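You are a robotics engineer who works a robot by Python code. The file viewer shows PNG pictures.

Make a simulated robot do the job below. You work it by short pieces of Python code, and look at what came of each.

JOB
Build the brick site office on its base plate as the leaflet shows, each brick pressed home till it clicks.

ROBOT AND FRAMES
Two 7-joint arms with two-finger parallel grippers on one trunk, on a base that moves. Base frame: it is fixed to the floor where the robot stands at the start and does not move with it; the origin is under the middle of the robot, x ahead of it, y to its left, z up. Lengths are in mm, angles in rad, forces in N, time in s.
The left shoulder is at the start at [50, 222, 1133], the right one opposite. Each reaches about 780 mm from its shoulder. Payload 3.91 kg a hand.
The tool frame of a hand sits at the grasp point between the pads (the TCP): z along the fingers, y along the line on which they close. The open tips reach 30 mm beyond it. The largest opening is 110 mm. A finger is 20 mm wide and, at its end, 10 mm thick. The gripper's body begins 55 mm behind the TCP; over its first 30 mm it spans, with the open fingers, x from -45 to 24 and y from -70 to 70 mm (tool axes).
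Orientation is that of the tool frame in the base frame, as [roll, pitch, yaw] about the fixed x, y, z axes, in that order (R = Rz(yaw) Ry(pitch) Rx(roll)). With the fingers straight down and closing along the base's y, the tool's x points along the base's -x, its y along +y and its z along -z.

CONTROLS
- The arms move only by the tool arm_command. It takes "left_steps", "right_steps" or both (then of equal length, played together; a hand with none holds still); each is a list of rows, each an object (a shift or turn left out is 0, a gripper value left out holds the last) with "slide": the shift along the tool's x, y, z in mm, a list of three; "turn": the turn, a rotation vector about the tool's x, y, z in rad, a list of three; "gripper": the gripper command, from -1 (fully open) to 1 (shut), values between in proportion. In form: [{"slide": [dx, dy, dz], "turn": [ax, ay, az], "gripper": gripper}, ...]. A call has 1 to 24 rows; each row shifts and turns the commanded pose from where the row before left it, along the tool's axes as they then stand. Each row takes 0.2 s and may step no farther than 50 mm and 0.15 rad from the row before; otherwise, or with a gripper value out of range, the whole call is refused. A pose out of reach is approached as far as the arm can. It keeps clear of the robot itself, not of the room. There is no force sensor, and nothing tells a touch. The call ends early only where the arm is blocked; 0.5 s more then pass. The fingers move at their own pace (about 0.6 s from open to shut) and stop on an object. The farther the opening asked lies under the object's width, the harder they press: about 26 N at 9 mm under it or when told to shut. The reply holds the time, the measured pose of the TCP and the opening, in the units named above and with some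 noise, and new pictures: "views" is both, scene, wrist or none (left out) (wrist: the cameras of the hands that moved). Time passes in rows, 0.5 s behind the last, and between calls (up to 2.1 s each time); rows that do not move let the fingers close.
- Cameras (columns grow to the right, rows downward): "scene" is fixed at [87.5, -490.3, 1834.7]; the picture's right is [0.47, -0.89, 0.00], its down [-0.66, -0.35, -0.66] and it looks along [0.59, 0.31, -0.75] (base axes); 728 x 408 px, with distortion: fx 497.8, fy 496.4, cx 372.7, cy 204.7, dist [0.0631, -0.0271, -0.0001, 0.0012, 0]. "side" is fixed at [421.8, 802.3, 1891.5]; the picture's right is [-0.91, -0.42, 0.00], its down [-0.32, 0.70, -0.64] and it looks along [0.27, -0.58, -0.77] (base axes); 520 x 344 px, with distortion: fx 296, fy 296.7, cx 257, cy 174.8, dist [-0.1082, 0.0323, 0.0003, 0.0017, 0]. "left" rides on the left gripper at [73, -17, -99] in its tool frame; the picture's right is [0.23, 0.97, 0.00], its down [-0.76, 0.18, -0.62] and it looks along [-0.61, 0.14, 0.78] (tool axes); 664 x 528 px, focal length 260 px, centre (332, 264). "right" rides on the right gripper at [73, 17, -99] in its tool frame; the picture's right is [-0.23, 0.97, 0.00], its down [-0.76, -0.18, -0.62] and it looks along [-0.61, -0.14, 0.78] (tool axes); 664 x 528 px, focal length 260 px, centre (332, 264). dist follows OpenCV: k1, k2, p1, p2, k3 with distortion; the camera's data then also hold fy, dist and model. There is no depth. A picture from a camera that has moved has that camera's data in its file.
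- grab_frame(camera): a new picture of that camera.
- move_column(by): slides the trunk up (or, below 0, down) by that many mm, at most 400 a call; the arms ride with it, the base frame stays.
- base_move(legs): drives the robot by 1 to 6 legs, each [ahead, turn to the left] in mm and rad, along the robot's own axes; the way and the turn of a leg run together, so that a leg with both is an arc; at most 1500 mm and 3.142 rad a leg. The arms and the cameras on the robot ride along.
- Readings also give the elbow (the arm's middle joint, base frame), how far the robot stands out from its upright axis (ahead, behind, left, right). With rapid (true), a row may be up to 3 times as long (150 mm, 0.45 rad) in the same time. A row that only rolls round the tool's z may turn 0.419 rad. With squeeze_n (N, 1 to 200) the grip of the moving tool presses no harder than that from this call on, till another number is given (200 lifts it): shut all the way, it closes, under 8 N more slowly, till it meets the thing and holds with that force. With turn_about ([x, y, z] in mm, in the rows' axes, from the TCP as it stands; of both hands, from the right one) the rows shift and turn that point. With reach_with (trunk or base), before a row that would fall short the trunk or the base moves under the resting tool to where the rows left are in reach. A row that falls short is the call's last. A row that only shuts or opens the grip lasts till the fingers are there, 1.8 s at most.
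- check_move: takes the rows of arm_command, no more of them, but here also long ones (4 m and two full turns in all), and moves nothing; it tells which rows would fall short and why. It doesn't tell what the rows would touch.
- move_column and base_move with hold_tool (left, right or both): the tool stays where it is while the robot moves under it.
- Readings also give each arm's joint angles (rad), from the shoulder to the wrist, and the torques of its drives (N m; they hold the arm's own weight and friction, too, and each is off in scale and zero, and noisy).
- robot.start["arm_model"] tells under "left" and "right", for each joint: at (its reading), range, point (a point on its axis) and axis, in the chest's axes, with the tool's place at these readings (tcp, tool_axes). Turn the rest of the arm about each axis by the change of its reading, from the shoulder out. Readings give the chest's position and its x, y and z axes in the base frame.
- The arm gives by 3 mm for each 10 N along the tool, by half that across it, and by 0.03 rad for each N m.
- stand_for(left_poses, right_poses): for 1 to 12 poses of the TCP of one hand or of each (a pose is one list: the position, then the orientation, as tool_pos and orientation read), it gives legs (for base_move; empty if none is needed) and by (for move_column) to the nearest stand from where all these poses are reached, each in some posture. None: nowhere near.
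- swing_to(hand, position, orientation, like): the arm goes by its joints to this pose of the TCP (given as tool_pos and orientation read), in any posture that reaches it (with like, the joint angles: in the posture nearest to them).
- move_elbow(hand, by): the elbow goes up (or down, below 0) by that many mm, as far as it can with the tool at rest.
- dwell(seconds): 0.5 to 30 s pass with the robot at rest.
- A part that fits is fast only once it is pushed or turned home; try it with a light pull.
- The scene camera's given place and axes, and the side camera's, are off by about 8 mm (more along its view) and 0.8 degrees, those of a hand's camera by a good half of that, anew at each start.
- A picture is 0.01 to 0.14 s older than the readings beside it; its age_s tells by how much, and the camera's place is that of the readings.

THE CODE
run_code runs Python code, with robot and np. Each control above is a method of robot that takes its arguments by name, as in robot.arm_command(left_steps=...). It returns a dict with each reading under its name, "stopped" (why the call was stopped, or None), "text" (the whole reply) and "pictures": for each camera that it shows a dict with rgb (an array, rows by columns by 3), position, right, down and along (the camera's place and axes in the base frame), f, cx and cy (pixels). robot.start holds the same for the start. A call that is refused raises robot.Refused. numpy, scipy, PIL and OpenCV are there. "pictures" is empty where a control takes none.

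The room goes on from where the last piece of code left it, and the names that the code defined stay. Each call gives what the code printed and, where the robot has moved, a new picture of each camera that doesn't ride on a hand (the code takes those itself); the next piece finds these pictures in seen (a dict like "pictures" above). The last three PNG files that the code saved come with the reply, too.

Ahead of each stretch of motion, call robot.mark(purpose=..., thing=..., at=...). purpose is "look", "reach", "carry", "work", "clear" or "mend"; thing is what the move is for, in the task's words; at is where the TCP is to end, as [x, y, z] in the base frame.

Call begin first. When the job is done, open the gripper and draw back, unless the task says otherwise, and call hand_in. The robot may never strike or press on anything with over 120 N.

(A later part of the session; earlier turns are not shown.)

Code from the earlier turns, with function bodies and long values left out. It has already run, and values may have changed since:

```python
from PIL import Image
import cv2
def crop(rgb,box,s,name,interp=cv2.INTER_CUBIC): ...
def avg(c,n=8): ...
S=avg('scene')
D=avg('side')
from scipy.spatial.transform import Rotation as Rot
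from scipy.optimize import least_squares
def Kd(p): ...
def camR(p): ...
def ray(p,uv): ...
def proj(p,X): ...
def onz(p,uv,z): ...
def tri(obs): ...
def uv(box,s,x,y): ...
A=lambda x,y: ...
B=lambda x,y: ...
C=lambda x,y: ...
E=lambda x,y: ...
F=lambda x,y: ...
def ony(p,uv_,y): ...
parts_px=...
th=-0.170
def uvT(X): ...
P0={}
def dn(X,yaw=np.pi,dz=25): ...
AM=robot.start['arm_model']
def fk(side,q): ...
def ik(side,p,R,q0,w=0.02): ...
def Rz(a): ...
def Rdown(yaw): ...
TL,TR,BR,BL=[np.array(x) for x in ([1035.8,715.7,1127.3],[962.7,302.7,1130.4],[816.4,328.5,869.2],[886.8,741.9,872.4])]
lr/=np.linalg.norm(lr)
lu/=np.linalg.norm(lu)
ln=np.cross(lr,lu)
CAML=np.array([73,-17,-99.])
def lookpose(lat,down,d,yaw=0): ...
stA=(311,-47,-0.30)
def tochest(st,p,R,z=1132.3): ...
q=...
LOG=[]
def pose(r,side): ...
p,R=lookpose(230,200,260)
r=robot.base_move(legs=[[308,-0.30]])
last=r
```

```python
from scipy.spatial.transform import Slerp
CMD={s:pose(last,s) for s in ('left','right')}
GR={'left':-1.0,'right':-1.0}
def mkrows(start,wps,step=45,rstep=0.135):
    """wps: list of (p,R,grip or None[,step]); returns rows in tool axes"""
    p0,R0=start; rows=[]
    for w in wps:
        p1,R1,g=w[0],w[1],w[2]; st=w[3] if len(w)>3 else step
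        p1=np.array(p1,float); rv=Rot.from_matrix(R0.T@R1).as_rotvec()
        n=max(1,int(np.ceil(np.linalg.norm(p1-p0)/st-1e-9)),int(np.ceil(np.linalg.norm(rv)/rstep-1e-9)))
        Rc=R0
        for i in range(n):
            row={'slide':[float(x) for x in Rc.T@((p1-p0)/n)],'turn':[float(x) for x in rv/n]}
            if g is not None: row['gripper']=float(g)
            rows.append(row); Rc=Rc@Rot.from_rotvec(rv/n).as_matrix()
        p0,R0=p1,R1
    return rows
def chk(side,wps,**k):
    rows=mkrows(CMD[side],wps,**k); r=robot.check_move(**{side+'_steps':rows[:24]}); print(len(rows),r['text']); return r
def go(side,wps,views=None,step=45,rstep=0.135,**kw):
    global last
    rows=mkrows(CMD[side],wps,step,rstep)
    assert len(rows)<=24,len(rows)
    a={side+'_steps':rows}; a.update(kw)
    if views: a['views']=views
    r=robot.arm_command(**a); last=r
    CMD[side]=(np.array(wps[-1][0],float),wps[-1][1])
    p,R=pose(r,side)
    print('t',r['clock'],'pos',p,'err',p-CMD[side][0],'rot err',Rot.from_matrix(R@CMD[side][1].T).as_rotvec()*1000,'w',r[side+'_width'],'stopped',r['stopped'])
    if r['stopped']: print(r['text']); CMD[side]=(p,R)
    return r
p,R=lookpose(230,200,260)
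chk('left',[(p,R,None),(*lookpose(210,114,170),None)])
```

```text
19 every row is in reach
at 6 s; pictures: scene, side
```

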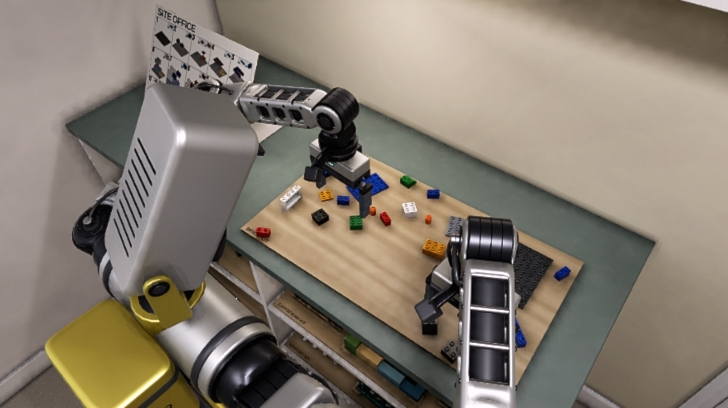

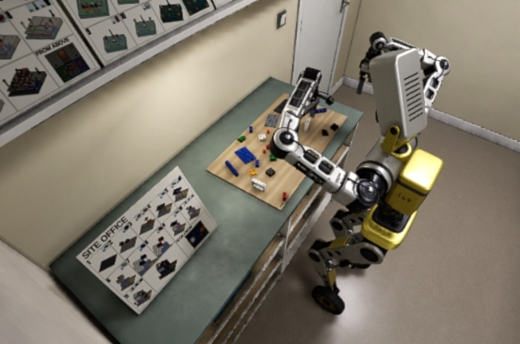

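```python
p,R=lookpose(215,125,180)
robot.mark(purpose='look',thing='leaflet',at=[float(x) for x in p])
r=go('left',[(p,R,None)])
def snap(c,n=6):
    ims=[];ps=[];Rs=[];tp=[];tR=[];ws=[]
    for i in range(n):
        g=robot.grab_frame(camera=c); p=g['pictures'][c]; ims.append(p['rgb'].astype(np.float32)); ps.append(p['position']); Rs.append(camR(p))
        if c in('left','right') and c+'_tool_pos' in g:
            a,b=pose(g,c); tp.append(a); tR.append(b); ws.append(g[c+'_width'])
    q=dict(p); q['rgb']=np.clip(np.mean(ims,0)+.5,0,255).astype(np.uint8); q['position']=np.mean(ps,0)
    R=Rot.from_matrix(Rs).mean().as_matrix(); q['right'],q['down'],q['along']=R.T
    q['pstd']=np.std(ps,0); q['rstd']=np.std((Rot.from_matrix(Rs)*Rot.from_matrix(R).inv()).as_rotvec(),0)
    if tp: q['tp']=np.mean(tp,0); q['tR']=Rot.from_matrix(tR).mean().as_matrix(); q['w']=np.mean(ws)
    q['keys']=list(g.keys())
    return q
L1=snap('left',10); print(L1['pstd'],L1['rstd']*1000,L1['keys'])
Image.fromarray(cv2.resize(L1['rgb'][::-1,::-1],None,fx=2,fy=2,interpolation=cv2.INTER_CUBIC)).save('a.png')
print(r['text'])
```

```text
t 10.2 pos [ 908.8  540.1 1123.4] err [1.62 3.03 0.37] rot err [ 3.27 -6.18  0.78] w 109.8 stopped None
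[0. 0. 0.] [0. 0. 0.] ['stopped', 'text', 'taken', 'pictures']
clock: 10.2
left_tool_pos: [908.8, 540.1, 1123.4]
left_orientation: [3.133, 1.05, 2.963]
left_width: 109.8
left_joint angles: [1.682, 1.358, -1.299, 0.712, 1.925, -0.979, -0.724]
left_joint torques: [9.46, -0.23, 6.14, 1.08, 0.48, 0.93, -0.01]
left_elbow: [500.0, 429.4, 1149.6]
right_tool_pos: [465.0, -443.7, 1161.5]
right_orientation: [-3.14, 0.0, 2.897]
right_width: 110.0
right_joint angles: [-0.052, 1.979, 0.578, 1.958, -0.976, 1.848, -2.536]
right_joint torques: [5.66, 8.0, 4.76, -2.99, 0.18, -0.06, -0.01]
right_elbow: [203.6, -523.9, 1265.7]
left joints allow a turn about the tool's z of: [2.269, -3.665]
trunk travel left (down, up): [-375.0, 107.0]
robot x, y, heading: [248.9, -27.8, -0.24]
stands out: [535.0, 293.0, 783.0, 563.0]
chest position: [249.8, -31.1, 1135.3]
chest axes: [[0.9704, -0.2415, 0.0001], [0.2415, 0.9704, 0.0001], [-0.0001, -0.0001, 1.0]]
at 10 s; pictures: scene, side, a.png
```

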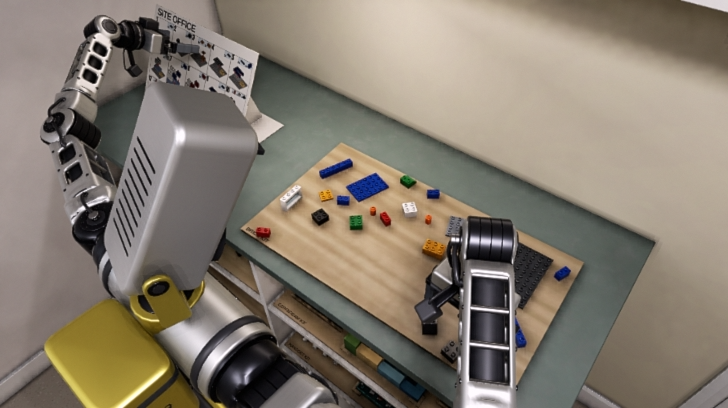

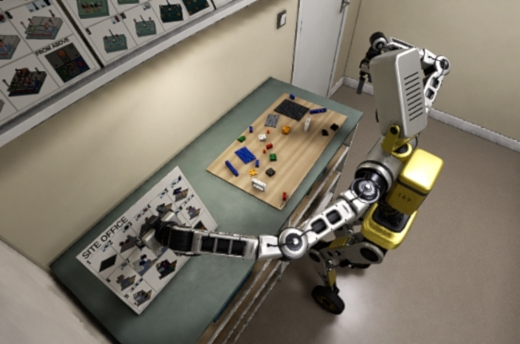

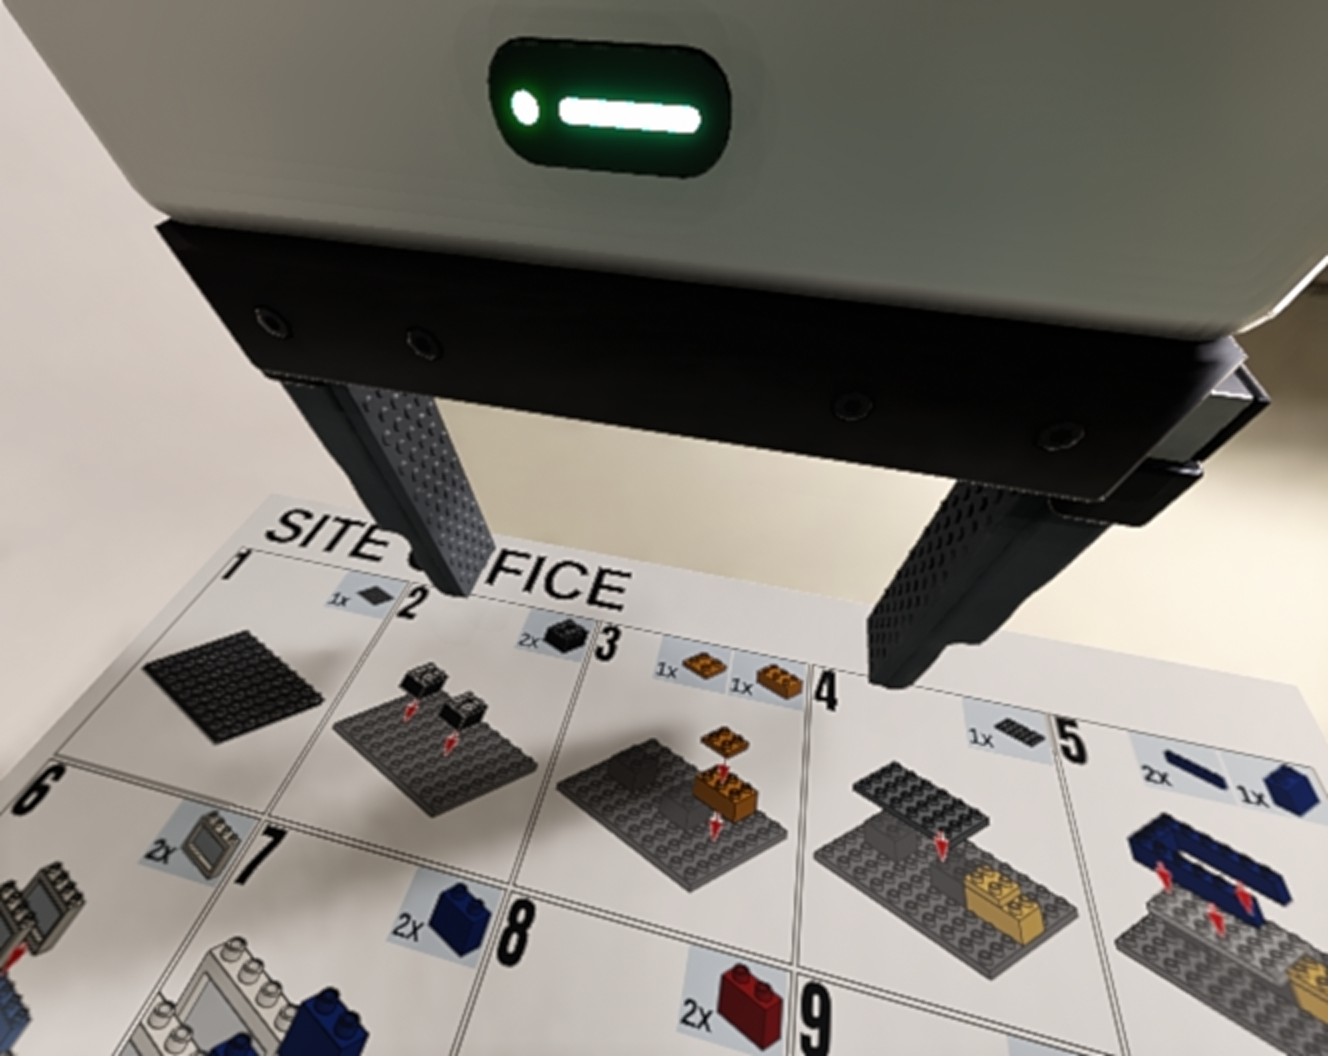

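```python
def rect(p,box,s,name=None,gain=1.0,gam=0.7,off=0):
    x0,y0,x1,y1=box
    xs=np.arange(x0,x1,1/s); ys=np.arange(y0,y1,1/s); X,Y=np.meshgrid(xs,ys)
    W=TL+X.reshape(-1,1)*lr-Y.reshape(-1,1)*lu+off*ln
    u=proj(p,W).reshape(*X.shape,2).astype(np.float32)
    im=cv2.remap(p['rgb'],u[...,0],u[...,1],cv2.INTER_LANCZOS4)
    im=(np.clip((im/255.)*gain,0,1)**gam*255).astype(np.uint8)
    if name: Image.fromarray(im).save(name)
    return im
rect(L1,(-20,-10,440,170),3.4,'a.png')
rect(L1,(75,30,255,130),9,'b.png',gain=1.3)
rect(L1,(240,30,420,130),9,'c.png',gain=1.3)
g=robot.grab_frame(camera='left'); print(g['text'],g['taken'])
```

```text
taken
at 10 s; pictures: a.png, b.png, c.png
```

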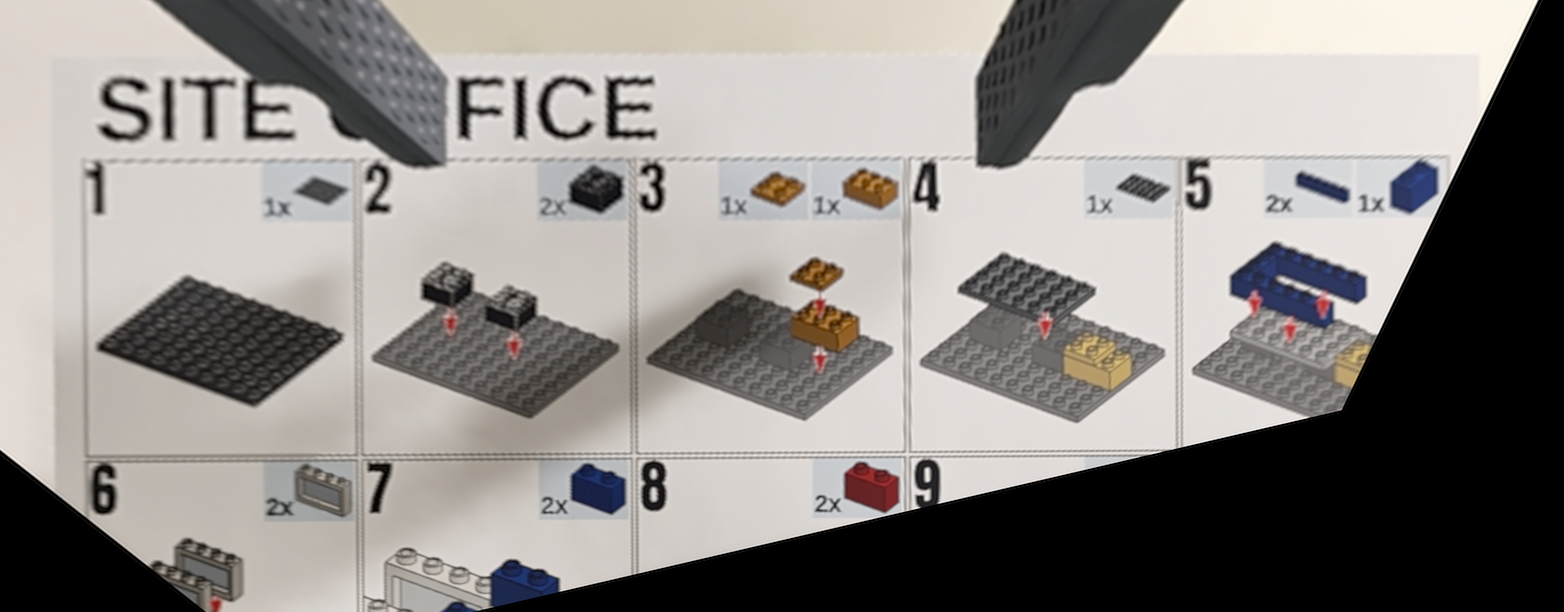

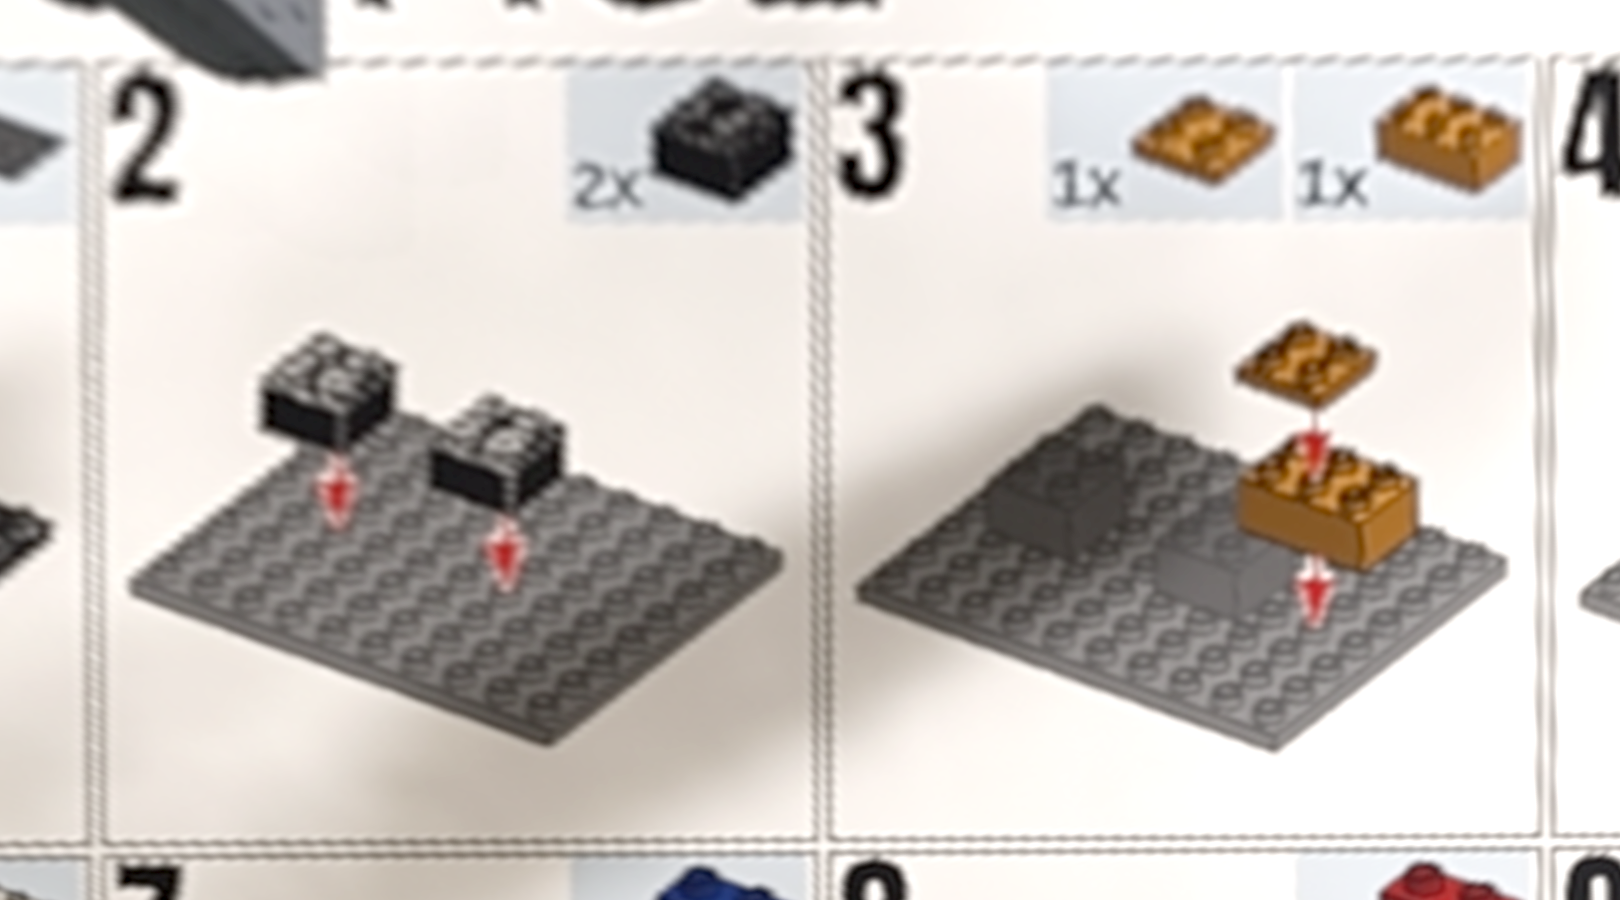

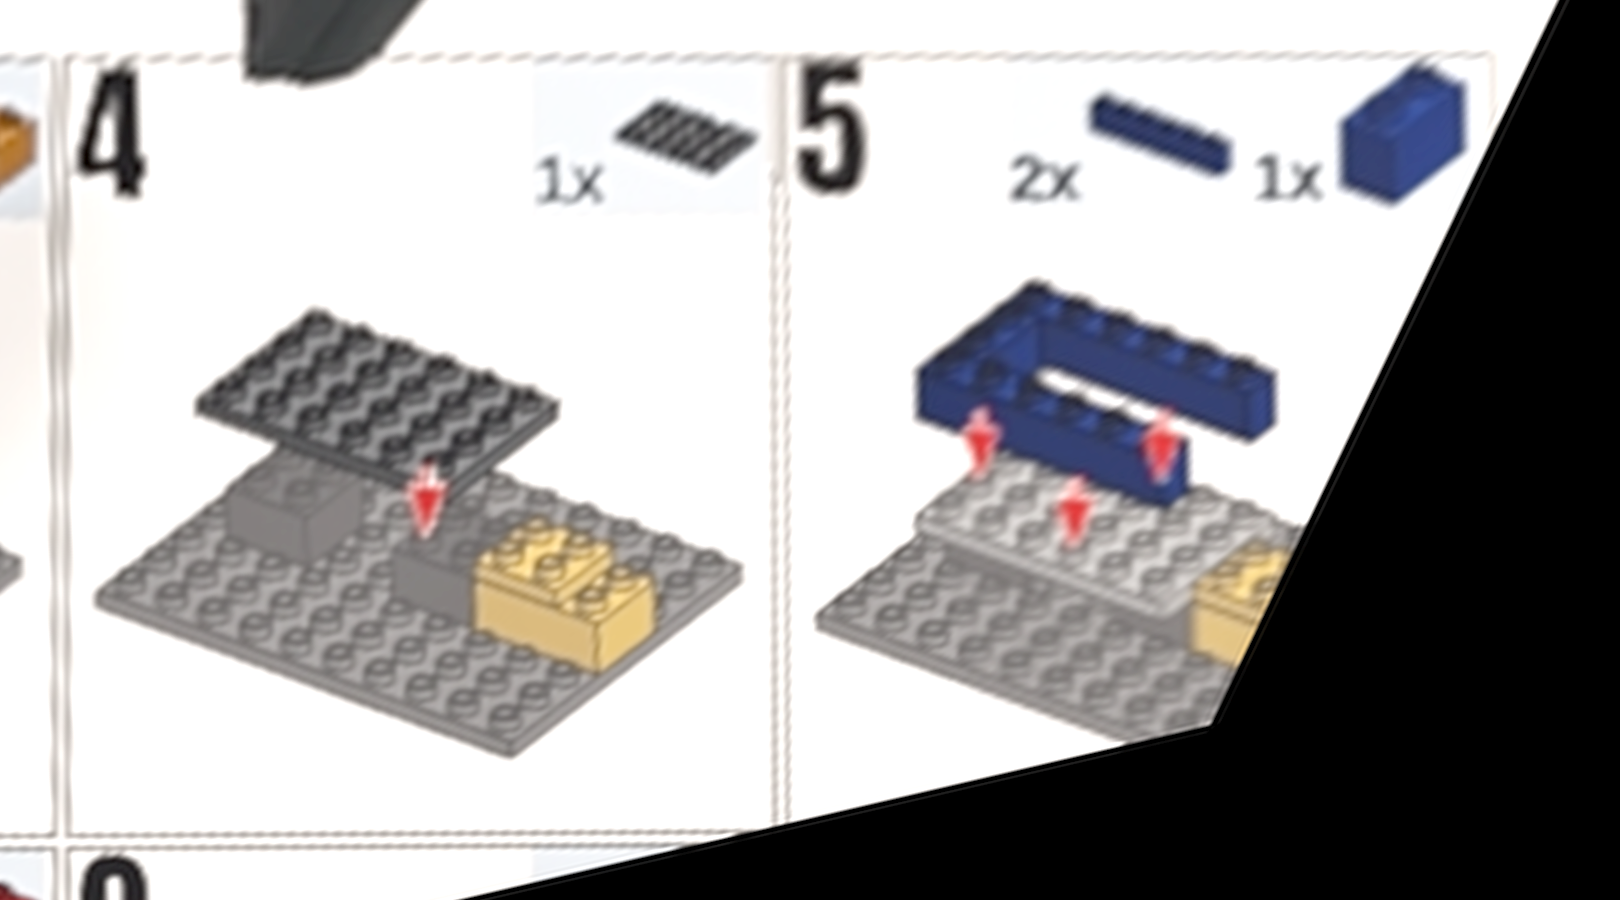

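```python
def lookpose2(lat,down,d,roll=0.23):
    R=np.c_[-lu,np.cross(-ln,-lu),-ln]@Rz(roll)
    c=TL+lr*lat-lu*down+ln*d
    return c-R@CAML,R
p,R=lookpose2(212,222,182); print(R@np.array([.23,.97,0])@lu)
chk('left',[(p,R,None),(*lookpose2(212,300,182),None)])
robot.mark(purpose='look',thing='leaflet',at=[float(x) for x in p])
r=go('left',[(p,R,None)])
L2=snap('left',10)
rect(L2,(0,90,420,240),3.8,'a.png')
rect(L2,(0,110,220,215),7.3,'b.png',gain=1.2)
rect(L2,(200,110,420,215),7.3,'c.png',gain=1.1)
```

```text
-0.0028050730221034427
5 every row is in reach
t 11.2 pos [ 855.7  535.  1042.3] err [-0.33  3.35  0.45] rot err [ 0.4  -6.63  7.95] w 109.8 stopped None
at 11 s; pictures: scene, side, a.png, b.png, c.png
```

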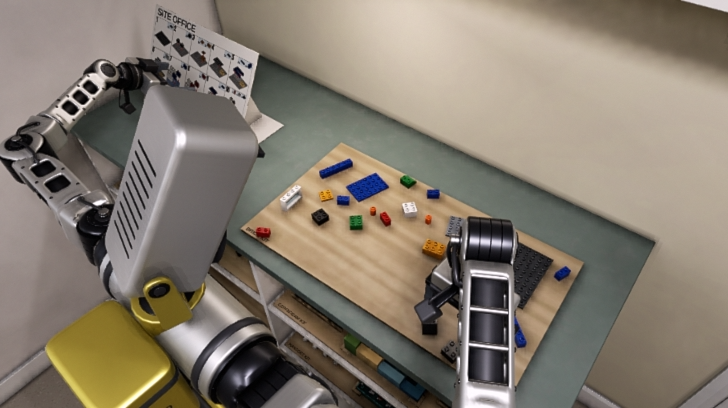

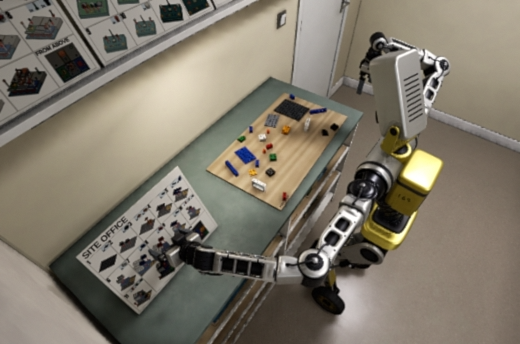

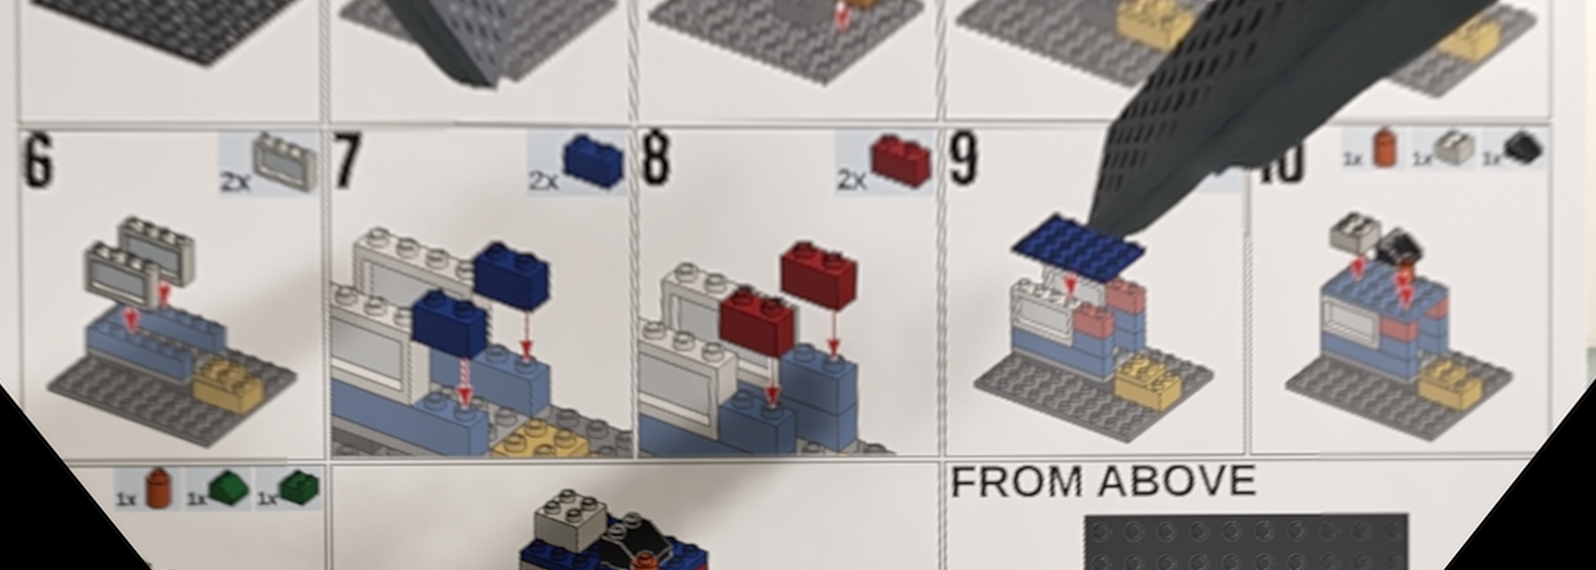

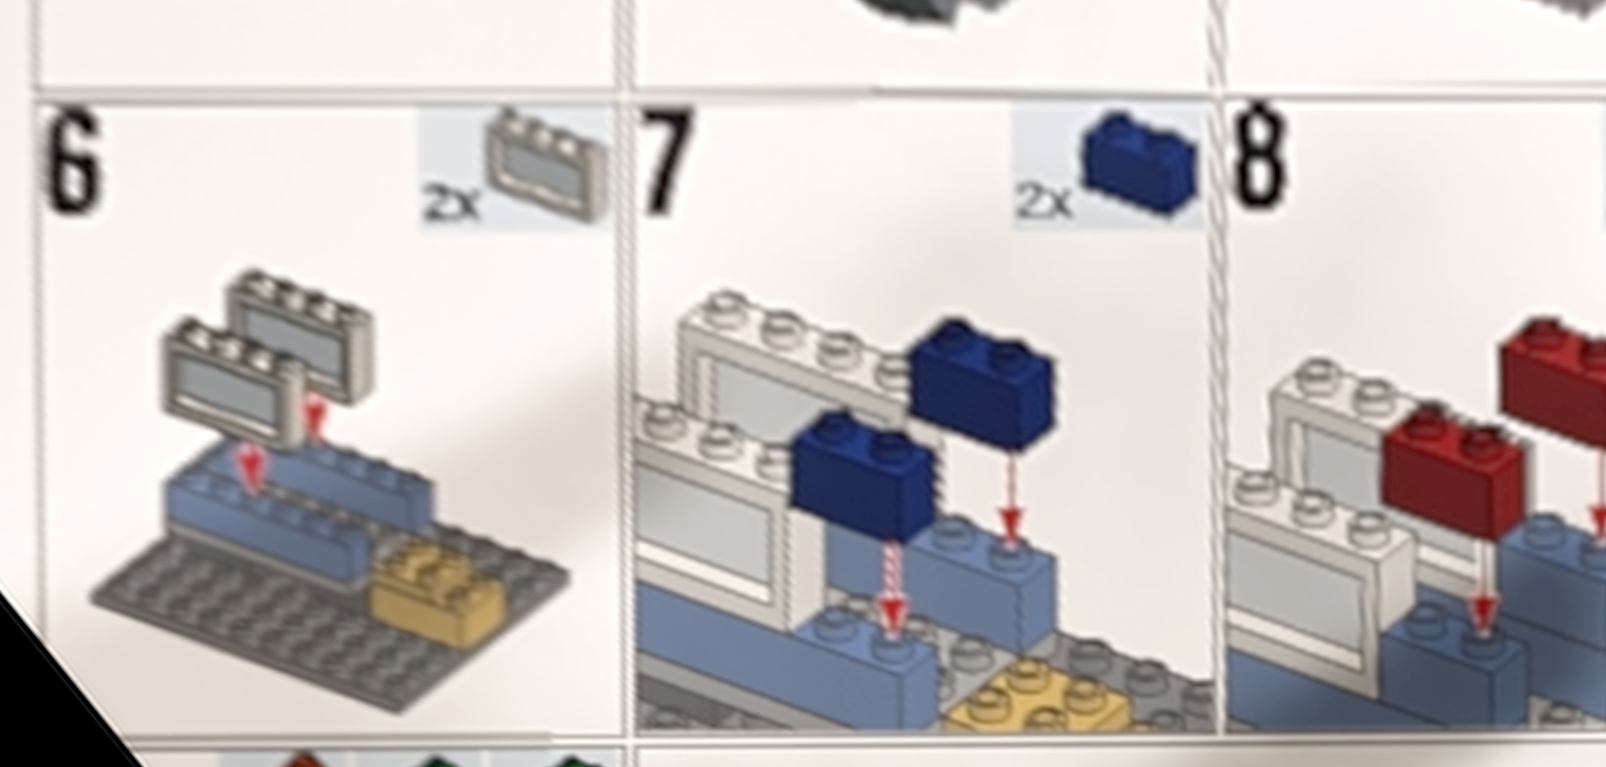

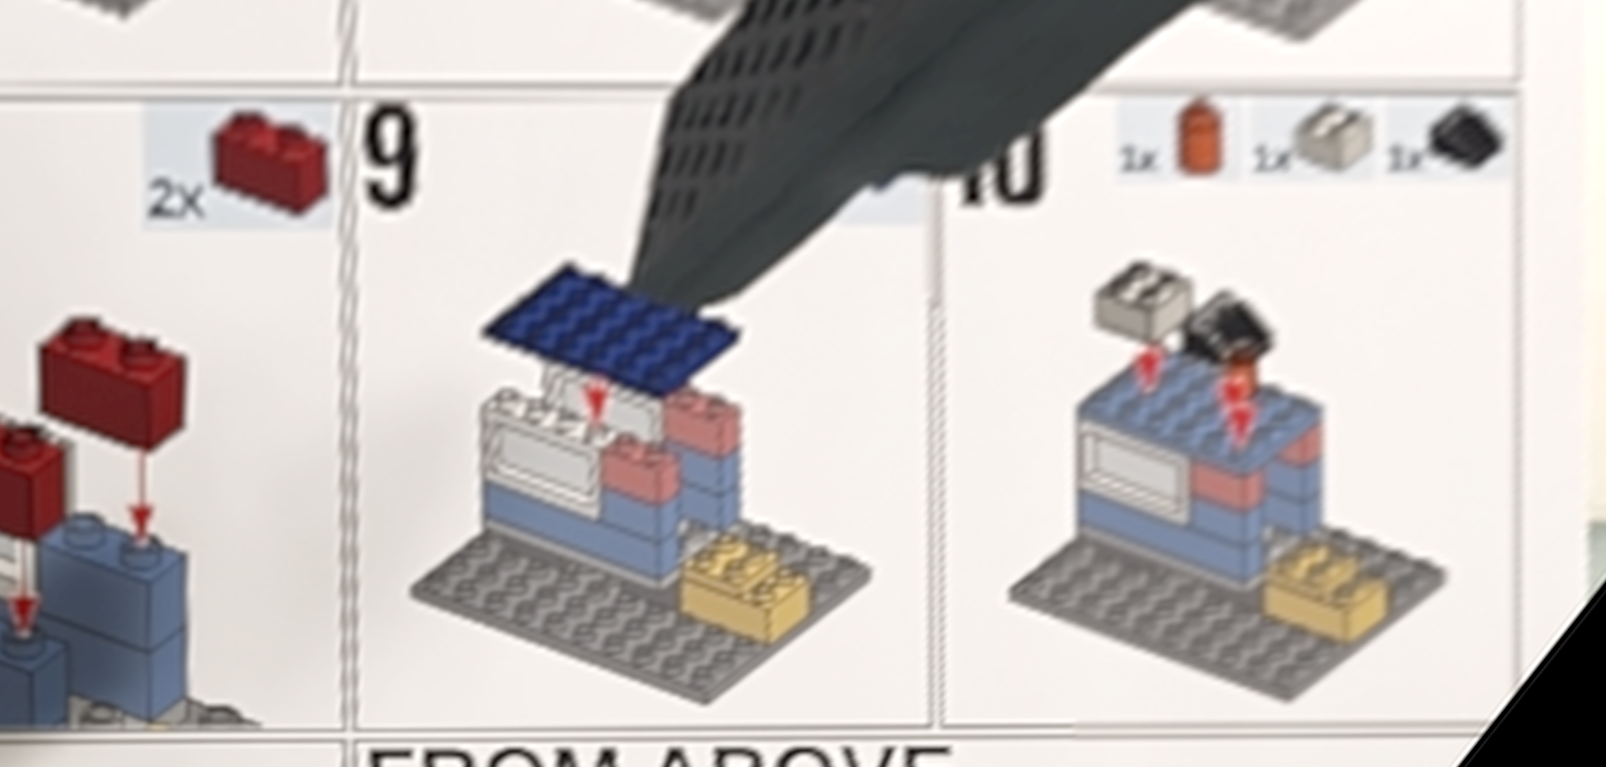

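```python
p,R=lookpose2(200,303,180)
robot.mark(purpose='look',thing='leaflet',at=[float(x) for x in p])
r=go('left',[(p,R,None)])
L3=snap('left',10)
rect(L3,(0,200,100,300),11,'a.png',gain=1.2,gam=0.6)
rect(L3,(110,200,230,300),11,'b.png',gain=1.2,gam=0.6)
rect(L3,(265,200,390,300),11,'c.png',gain=1.2,gam=0.6)
```

```text
t 12.1 pos [819.1 553.2 971.1] err [-0.59  3.06  0.29] rot err [-2.94 -6.74  7.73] w 109.8 stopped None
at 12 s; pictures: scene, side, a.png, b.png, c.png
```

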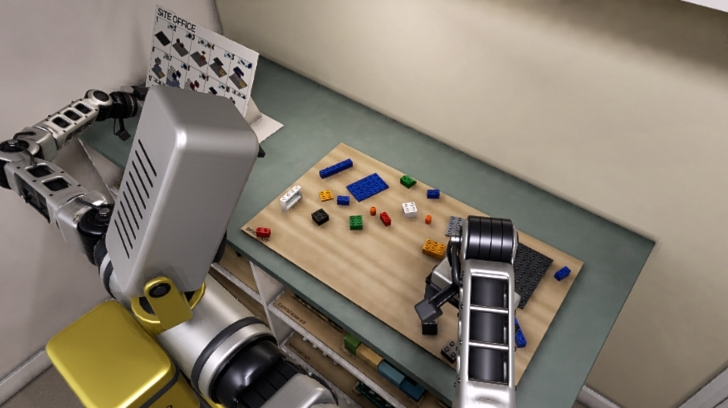

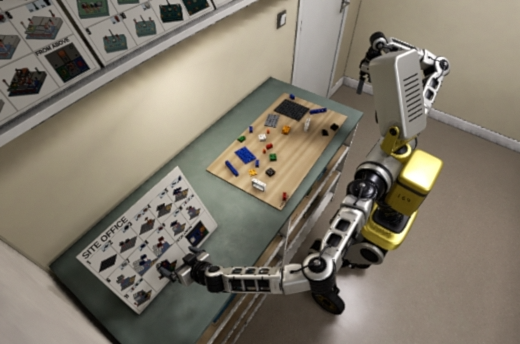

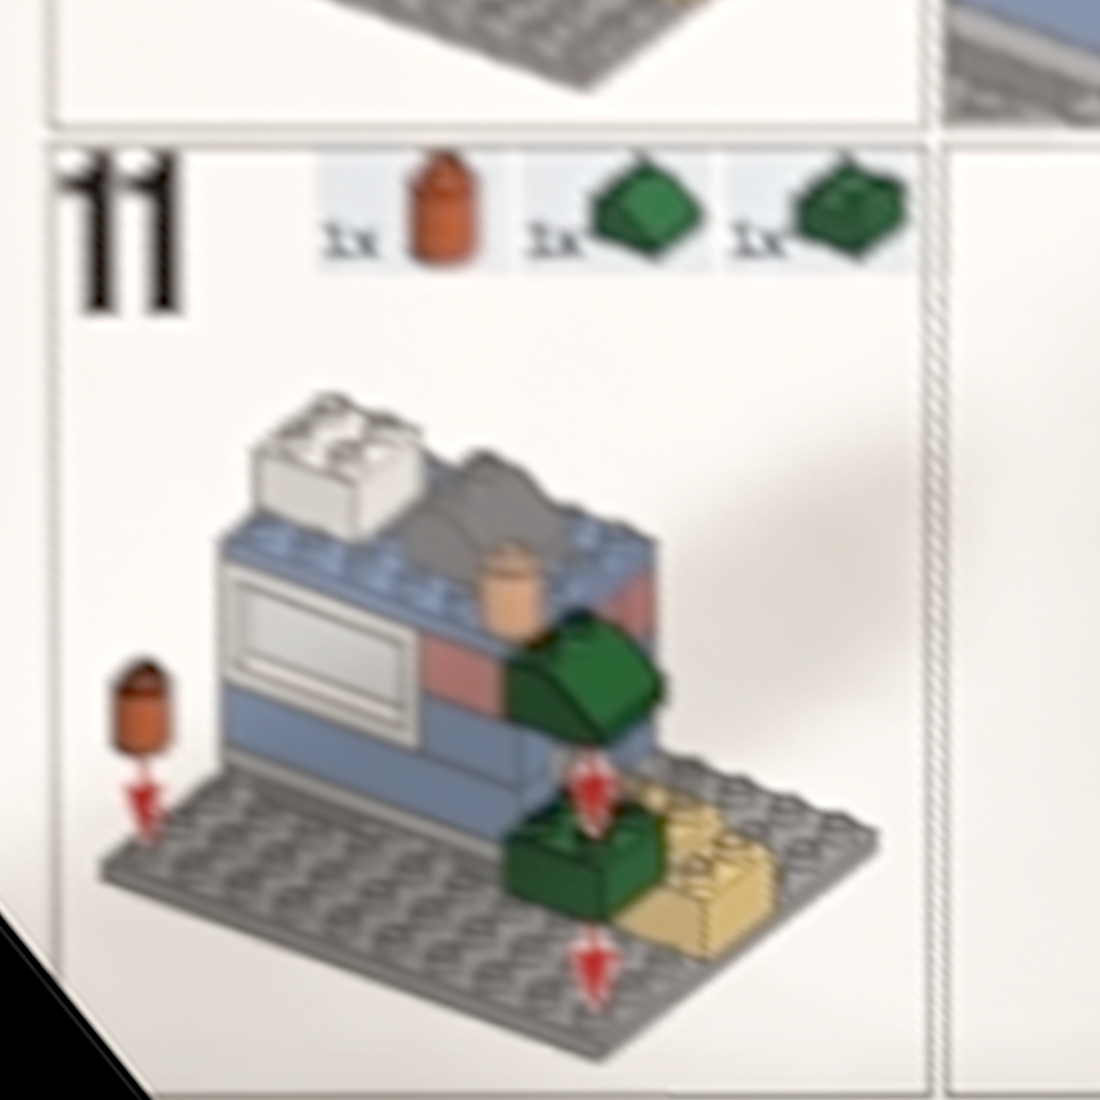

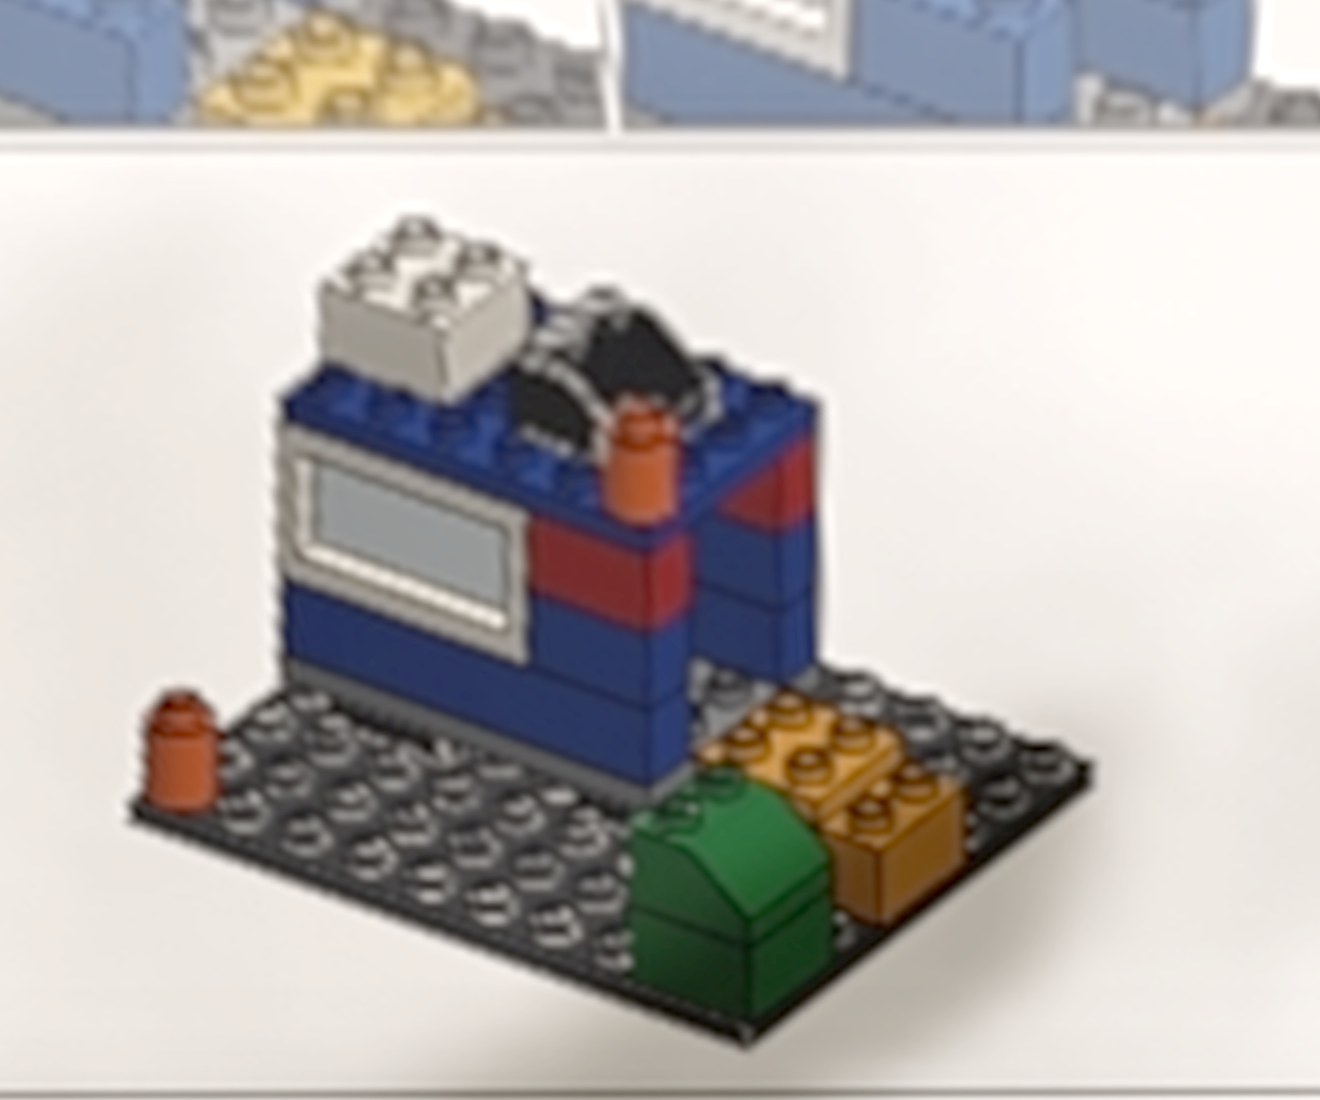

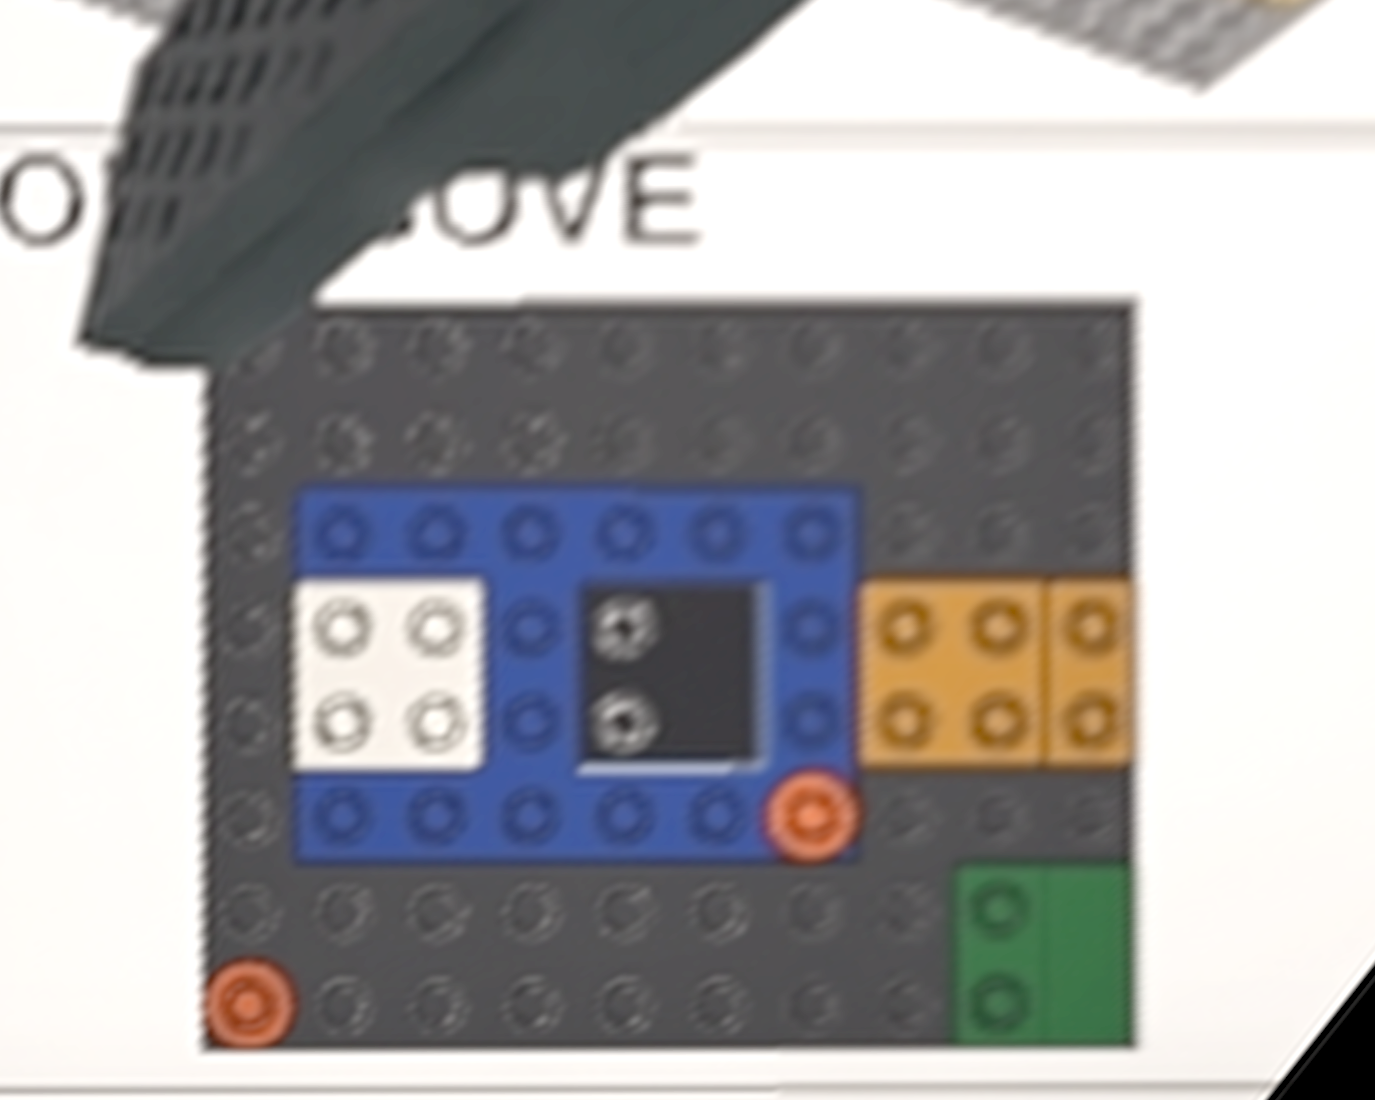

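```python
U=np.array([np.cos(th),np.sin(th),0]); V=np.array([-np.sin(th),np.cos(th),0])
def W(u,v,z): return U*u+V*v+np.array([0,0,z])
yawN=th+np.pi
def sf(ps):
    r=robot.stand_for(right_poses=[[float(a) for a in list(p)+[np.pi,0,yawN]] for p in ps])
    x,y,h=last['robot x, y, heading']
    if r.get('legs') is None: print(r['text']); return
    for L,t in r['legs']:
        x+=L*np.cos(h+t/2); y+=L*np.sin(h+t/2); h+=t
    print(r['legs'],r['by'],'-> uv',uvT([x,y]),'phi',round(h-th,2))
pl=[W(947,-272,915),W(931,-417,910),W(931,-330,1040)]
sf(pl); sf(pl+[W(958,24,910),W(880,202,910)]); sf(pl+[W(958,24,910),W(880,202,910),W(607,201,910),W(622,-320,910),W(643,-252,910)])
for u in (900,950,980,1000,1020,1040,1060,1080): print(u,end=' '); sf([W(u,-100,915)])
```

```text
[[0.0, -1.571], [225.0, 0.0], [0.0, 2.618]] 0.0 -> uv [ 234.23 -209.74] phi 0.98
legs: None
by: None
legs: None
by: None
900 [[0.0, -1.571], [225.0, 0.0], [0.0, 3.142]] 0.0 -> uv [ 234.23 -209.74] phi 1.5
950 [[0.0, -1.571], [225.0, 0.0], [0.0, 3.142]] 0.0 -> uv [ 234.23 -209.74] phi 1.5
980 [[0.0, -1.571], [225.0, 0.0], [0.0, 3.142]] 0.0 -> uv [ 234.23 -209.74] phi 1.5
1000 [[0.0, -1.571], [225.0, 0.0], [0.0, 3.142]] 0.0 -> uv [ 234.23 -209.74] phi 1.5
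1020 legs: None
by: None
1040 legs: None
by: None
1060 legs: None
by: None
1080 legs: None
by: None
at 12 s; pictures: scene, side
```

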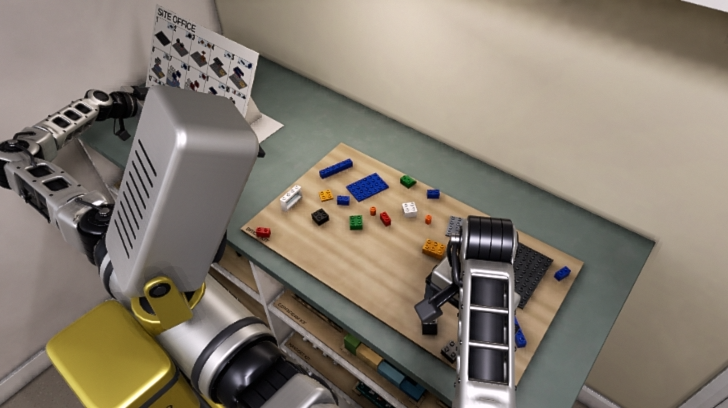

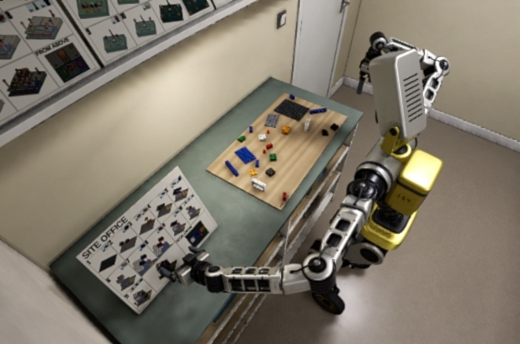

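```python
lo,hi=np.array(AM['right']['range']).T
def ikc(p,R,q0,side='right'):
    lo,hi=np.array(AM[side]['range']).T; mid=(lo+hi)/2; half=(hi-lo)/2
    def f(q):
        pp,RR,pts,_=fk(side,q)
        return np.r_[(pp-p)/10,10*Rot.from_matrix(R.T@RR).as_rotvec(),0.03*(q-q0),0.03*((q-mid)/half)**4]
    s=least_squares(f,np.clip(q0,lo+.03,hi-.03),bounds=(lo+.02,hi-.02))
    return s.x,np.linalg.norm(s.fun[:3])*10
def simstand(u0,v0,phi):
    c=W(u0,v0,0); st=(c[0],c[1],th+phi)
    q=np.array(last['right_joint angles']); cur=W(700,-100,1050)
    q,_=ikc(*tochest(st,cur,Rdown(yawN)),q)
    for k in ['base','blackB','base','blackA','base','kslope','base','redB','blue6a','gslope','blue2c','blue6b','base']:
        t=P0[k].copy(); t[2]=915; m=9
        for s in np.linspace(0,1,6)[1:]:
            q,e=ikc(*tochest(st,cur+(t-cur)*s,Rdown(yawN)),q); m=min(m,np.minimum(q-lo,hi-q).min())
        cur=t; el=Rz(st[2])@fk('right',q)[2][3]+[c[0],c[1],1132]
        print(k,q,round(e,1),'margin',round(m,2),'elbow',uvT(el),round(el[2]))
simstand(244,-85,1.15); print(); simstand(244,-50,0.95)
```

```text
base [ 1.35  2.33 -1.67  1.51 -1.4   1.33 -2.83] 0.0 margin 0.12 elbow [ 601.91 -393.46] 1171
blackB [-0.4   2.41 -1.98  2.41 -1.81 -0.67 -2.07] 0.0 margin 0.02 elbow [ 692.09 -149.88] 1327
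base [-0.71  2.25 -1.55  1.51 -2.25 -0.95 -1.02] 0.0 margin 0.16 elbow [ 735.88 -128.69] 1262
blackA [-0.52  2.55 -0.35  2.05 -2.84 -0.29  0.23] 8.2 margin 0.02 elbow [680.75 -75.82] 1333
base [-0.49  2.25 -1.57  1.51 -2.47 -0.85 -0.9 ] 0.0 margin 0.02 elbow [ 723.44 -157.31] 1282
kslope [-0.99  2.55 -1.57  2.49 -1.64 -1.01 -1.91] 1.9 margin 0.02 elbow [715.07 -25.85] 1261
base [-0.7   2.25 -1.55  1.51 -2.25 -0.95 -1.02] 0.0 margin 0.02 elbow [ 735.74 -129.04] 1262
redB [-0.93  2.47  0.64  1.96 -1.23  0.97 -1.05] 0.0 margin 0.02 elbow [710.83 -17.51] 1262
blue6a [-1.13  2.36  0.49  1.02 -0.86  1.16 -2.08] 0.0 margin 0.02 elbow [736.08 -26.02] 1209
gslope [-0.75  1.97  0.16  1.13 -1.    1.17 -2.36] 0.0 margin 0.1 elbow [ 755.14 -153.95] 1206
blue2c [ 1.52  2.21 -1.69  1.09 -1.57  1.38 -2.98] 5.2 margin 0.02 elbow [ 630.56 -379.69] 1138
blue6b [ 0.67  2.55 -1.89  1.87 -0.99  0.75 -2.98] 6.2 margin 0.02 elbow [ 572.   -343.51] 1312
base [ 1.17  2.31 -1.67  1.51 -1.26  1.2  -2.87] 0.0 margin 0.02 elbow [ 609.37 -382.51] 1203

base [ 1.12  2.08 -1.52  1.47 -1.31  1.26 -2.85] 0.0 margin 0.16 elbow [ 605.8  -388.92] 1189
blackB [ 0.05  2.55 -1.7   2.43 -0.88  0.11 -2.98] 19.9 margin 0.02 elbow [ 595.34 -256.09] 1367
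base [ 0.97  2.09 -1.47  1.47 -1.21  1.18 -2.87] 0.0 margin 0.02 elbow [ 610.62 -380.86] 1208
blackA [ 1.24  1.08 -1.25  1.87 -1.71  1.64 -1.43] 0.0 margin 0.36 elbow [ 747.76 -162.14] 1087
base [ 1.23  2.08 -1.55  1.47 -1.37  1.31 -2.83] 0.0 margin 0.17 elbow [ 602.96 -393.29] 1175
kslope [ 0.89  2.55 -1.57  2.47 -1.5   0.99 -2.29] 5.8 margin 0.02 elbow [ 496.57 -394.46] 1279
base [ 1.15  2.08 -1.53  1.47 -1.32  1.27 -2.84] 0.0 margin 0.02 elbow [ 605.04 -390.12] 1185
redB [ 1.42  0.73 -1.48  1.9  -1.68  1.6  -1.03] 0.0 margin 0.27 elbow [738.49 -55.97] 1098
blue6a [ 1.55  0.71 -1.64  0.89 -1.53  1.49 -2.01] 0.0 margin 0.46 elbow [738.31 -49.02] 1126
gslope [ 1.56  1.14 -1.66  1.02 -1.52  1.48 -2.31] 0.0 margin 0.52 elbow [ 749.98 -174.3 ] 1129
blue2c [ 1.5   1.96 -1.67  1.04 -1.57  1.38 -2.98] 5.4 margin 0.02 elbow [ 628.96 -380.03] 1137
blue6b [ 1.38  2.53 -1.68  1.83 -1.47  1.32 -2.92] 0.0 margin 0.02 elbow [ 473.43 -433.17] 1175
base [ 1.3   2.08 -1.58  1.47 -1.41  1.34 -2.83] 0.0 margin 0.12 elbow [ 601.33 -395.62] 1166
at 12 s; pictures: none, as the robot has not moved
```

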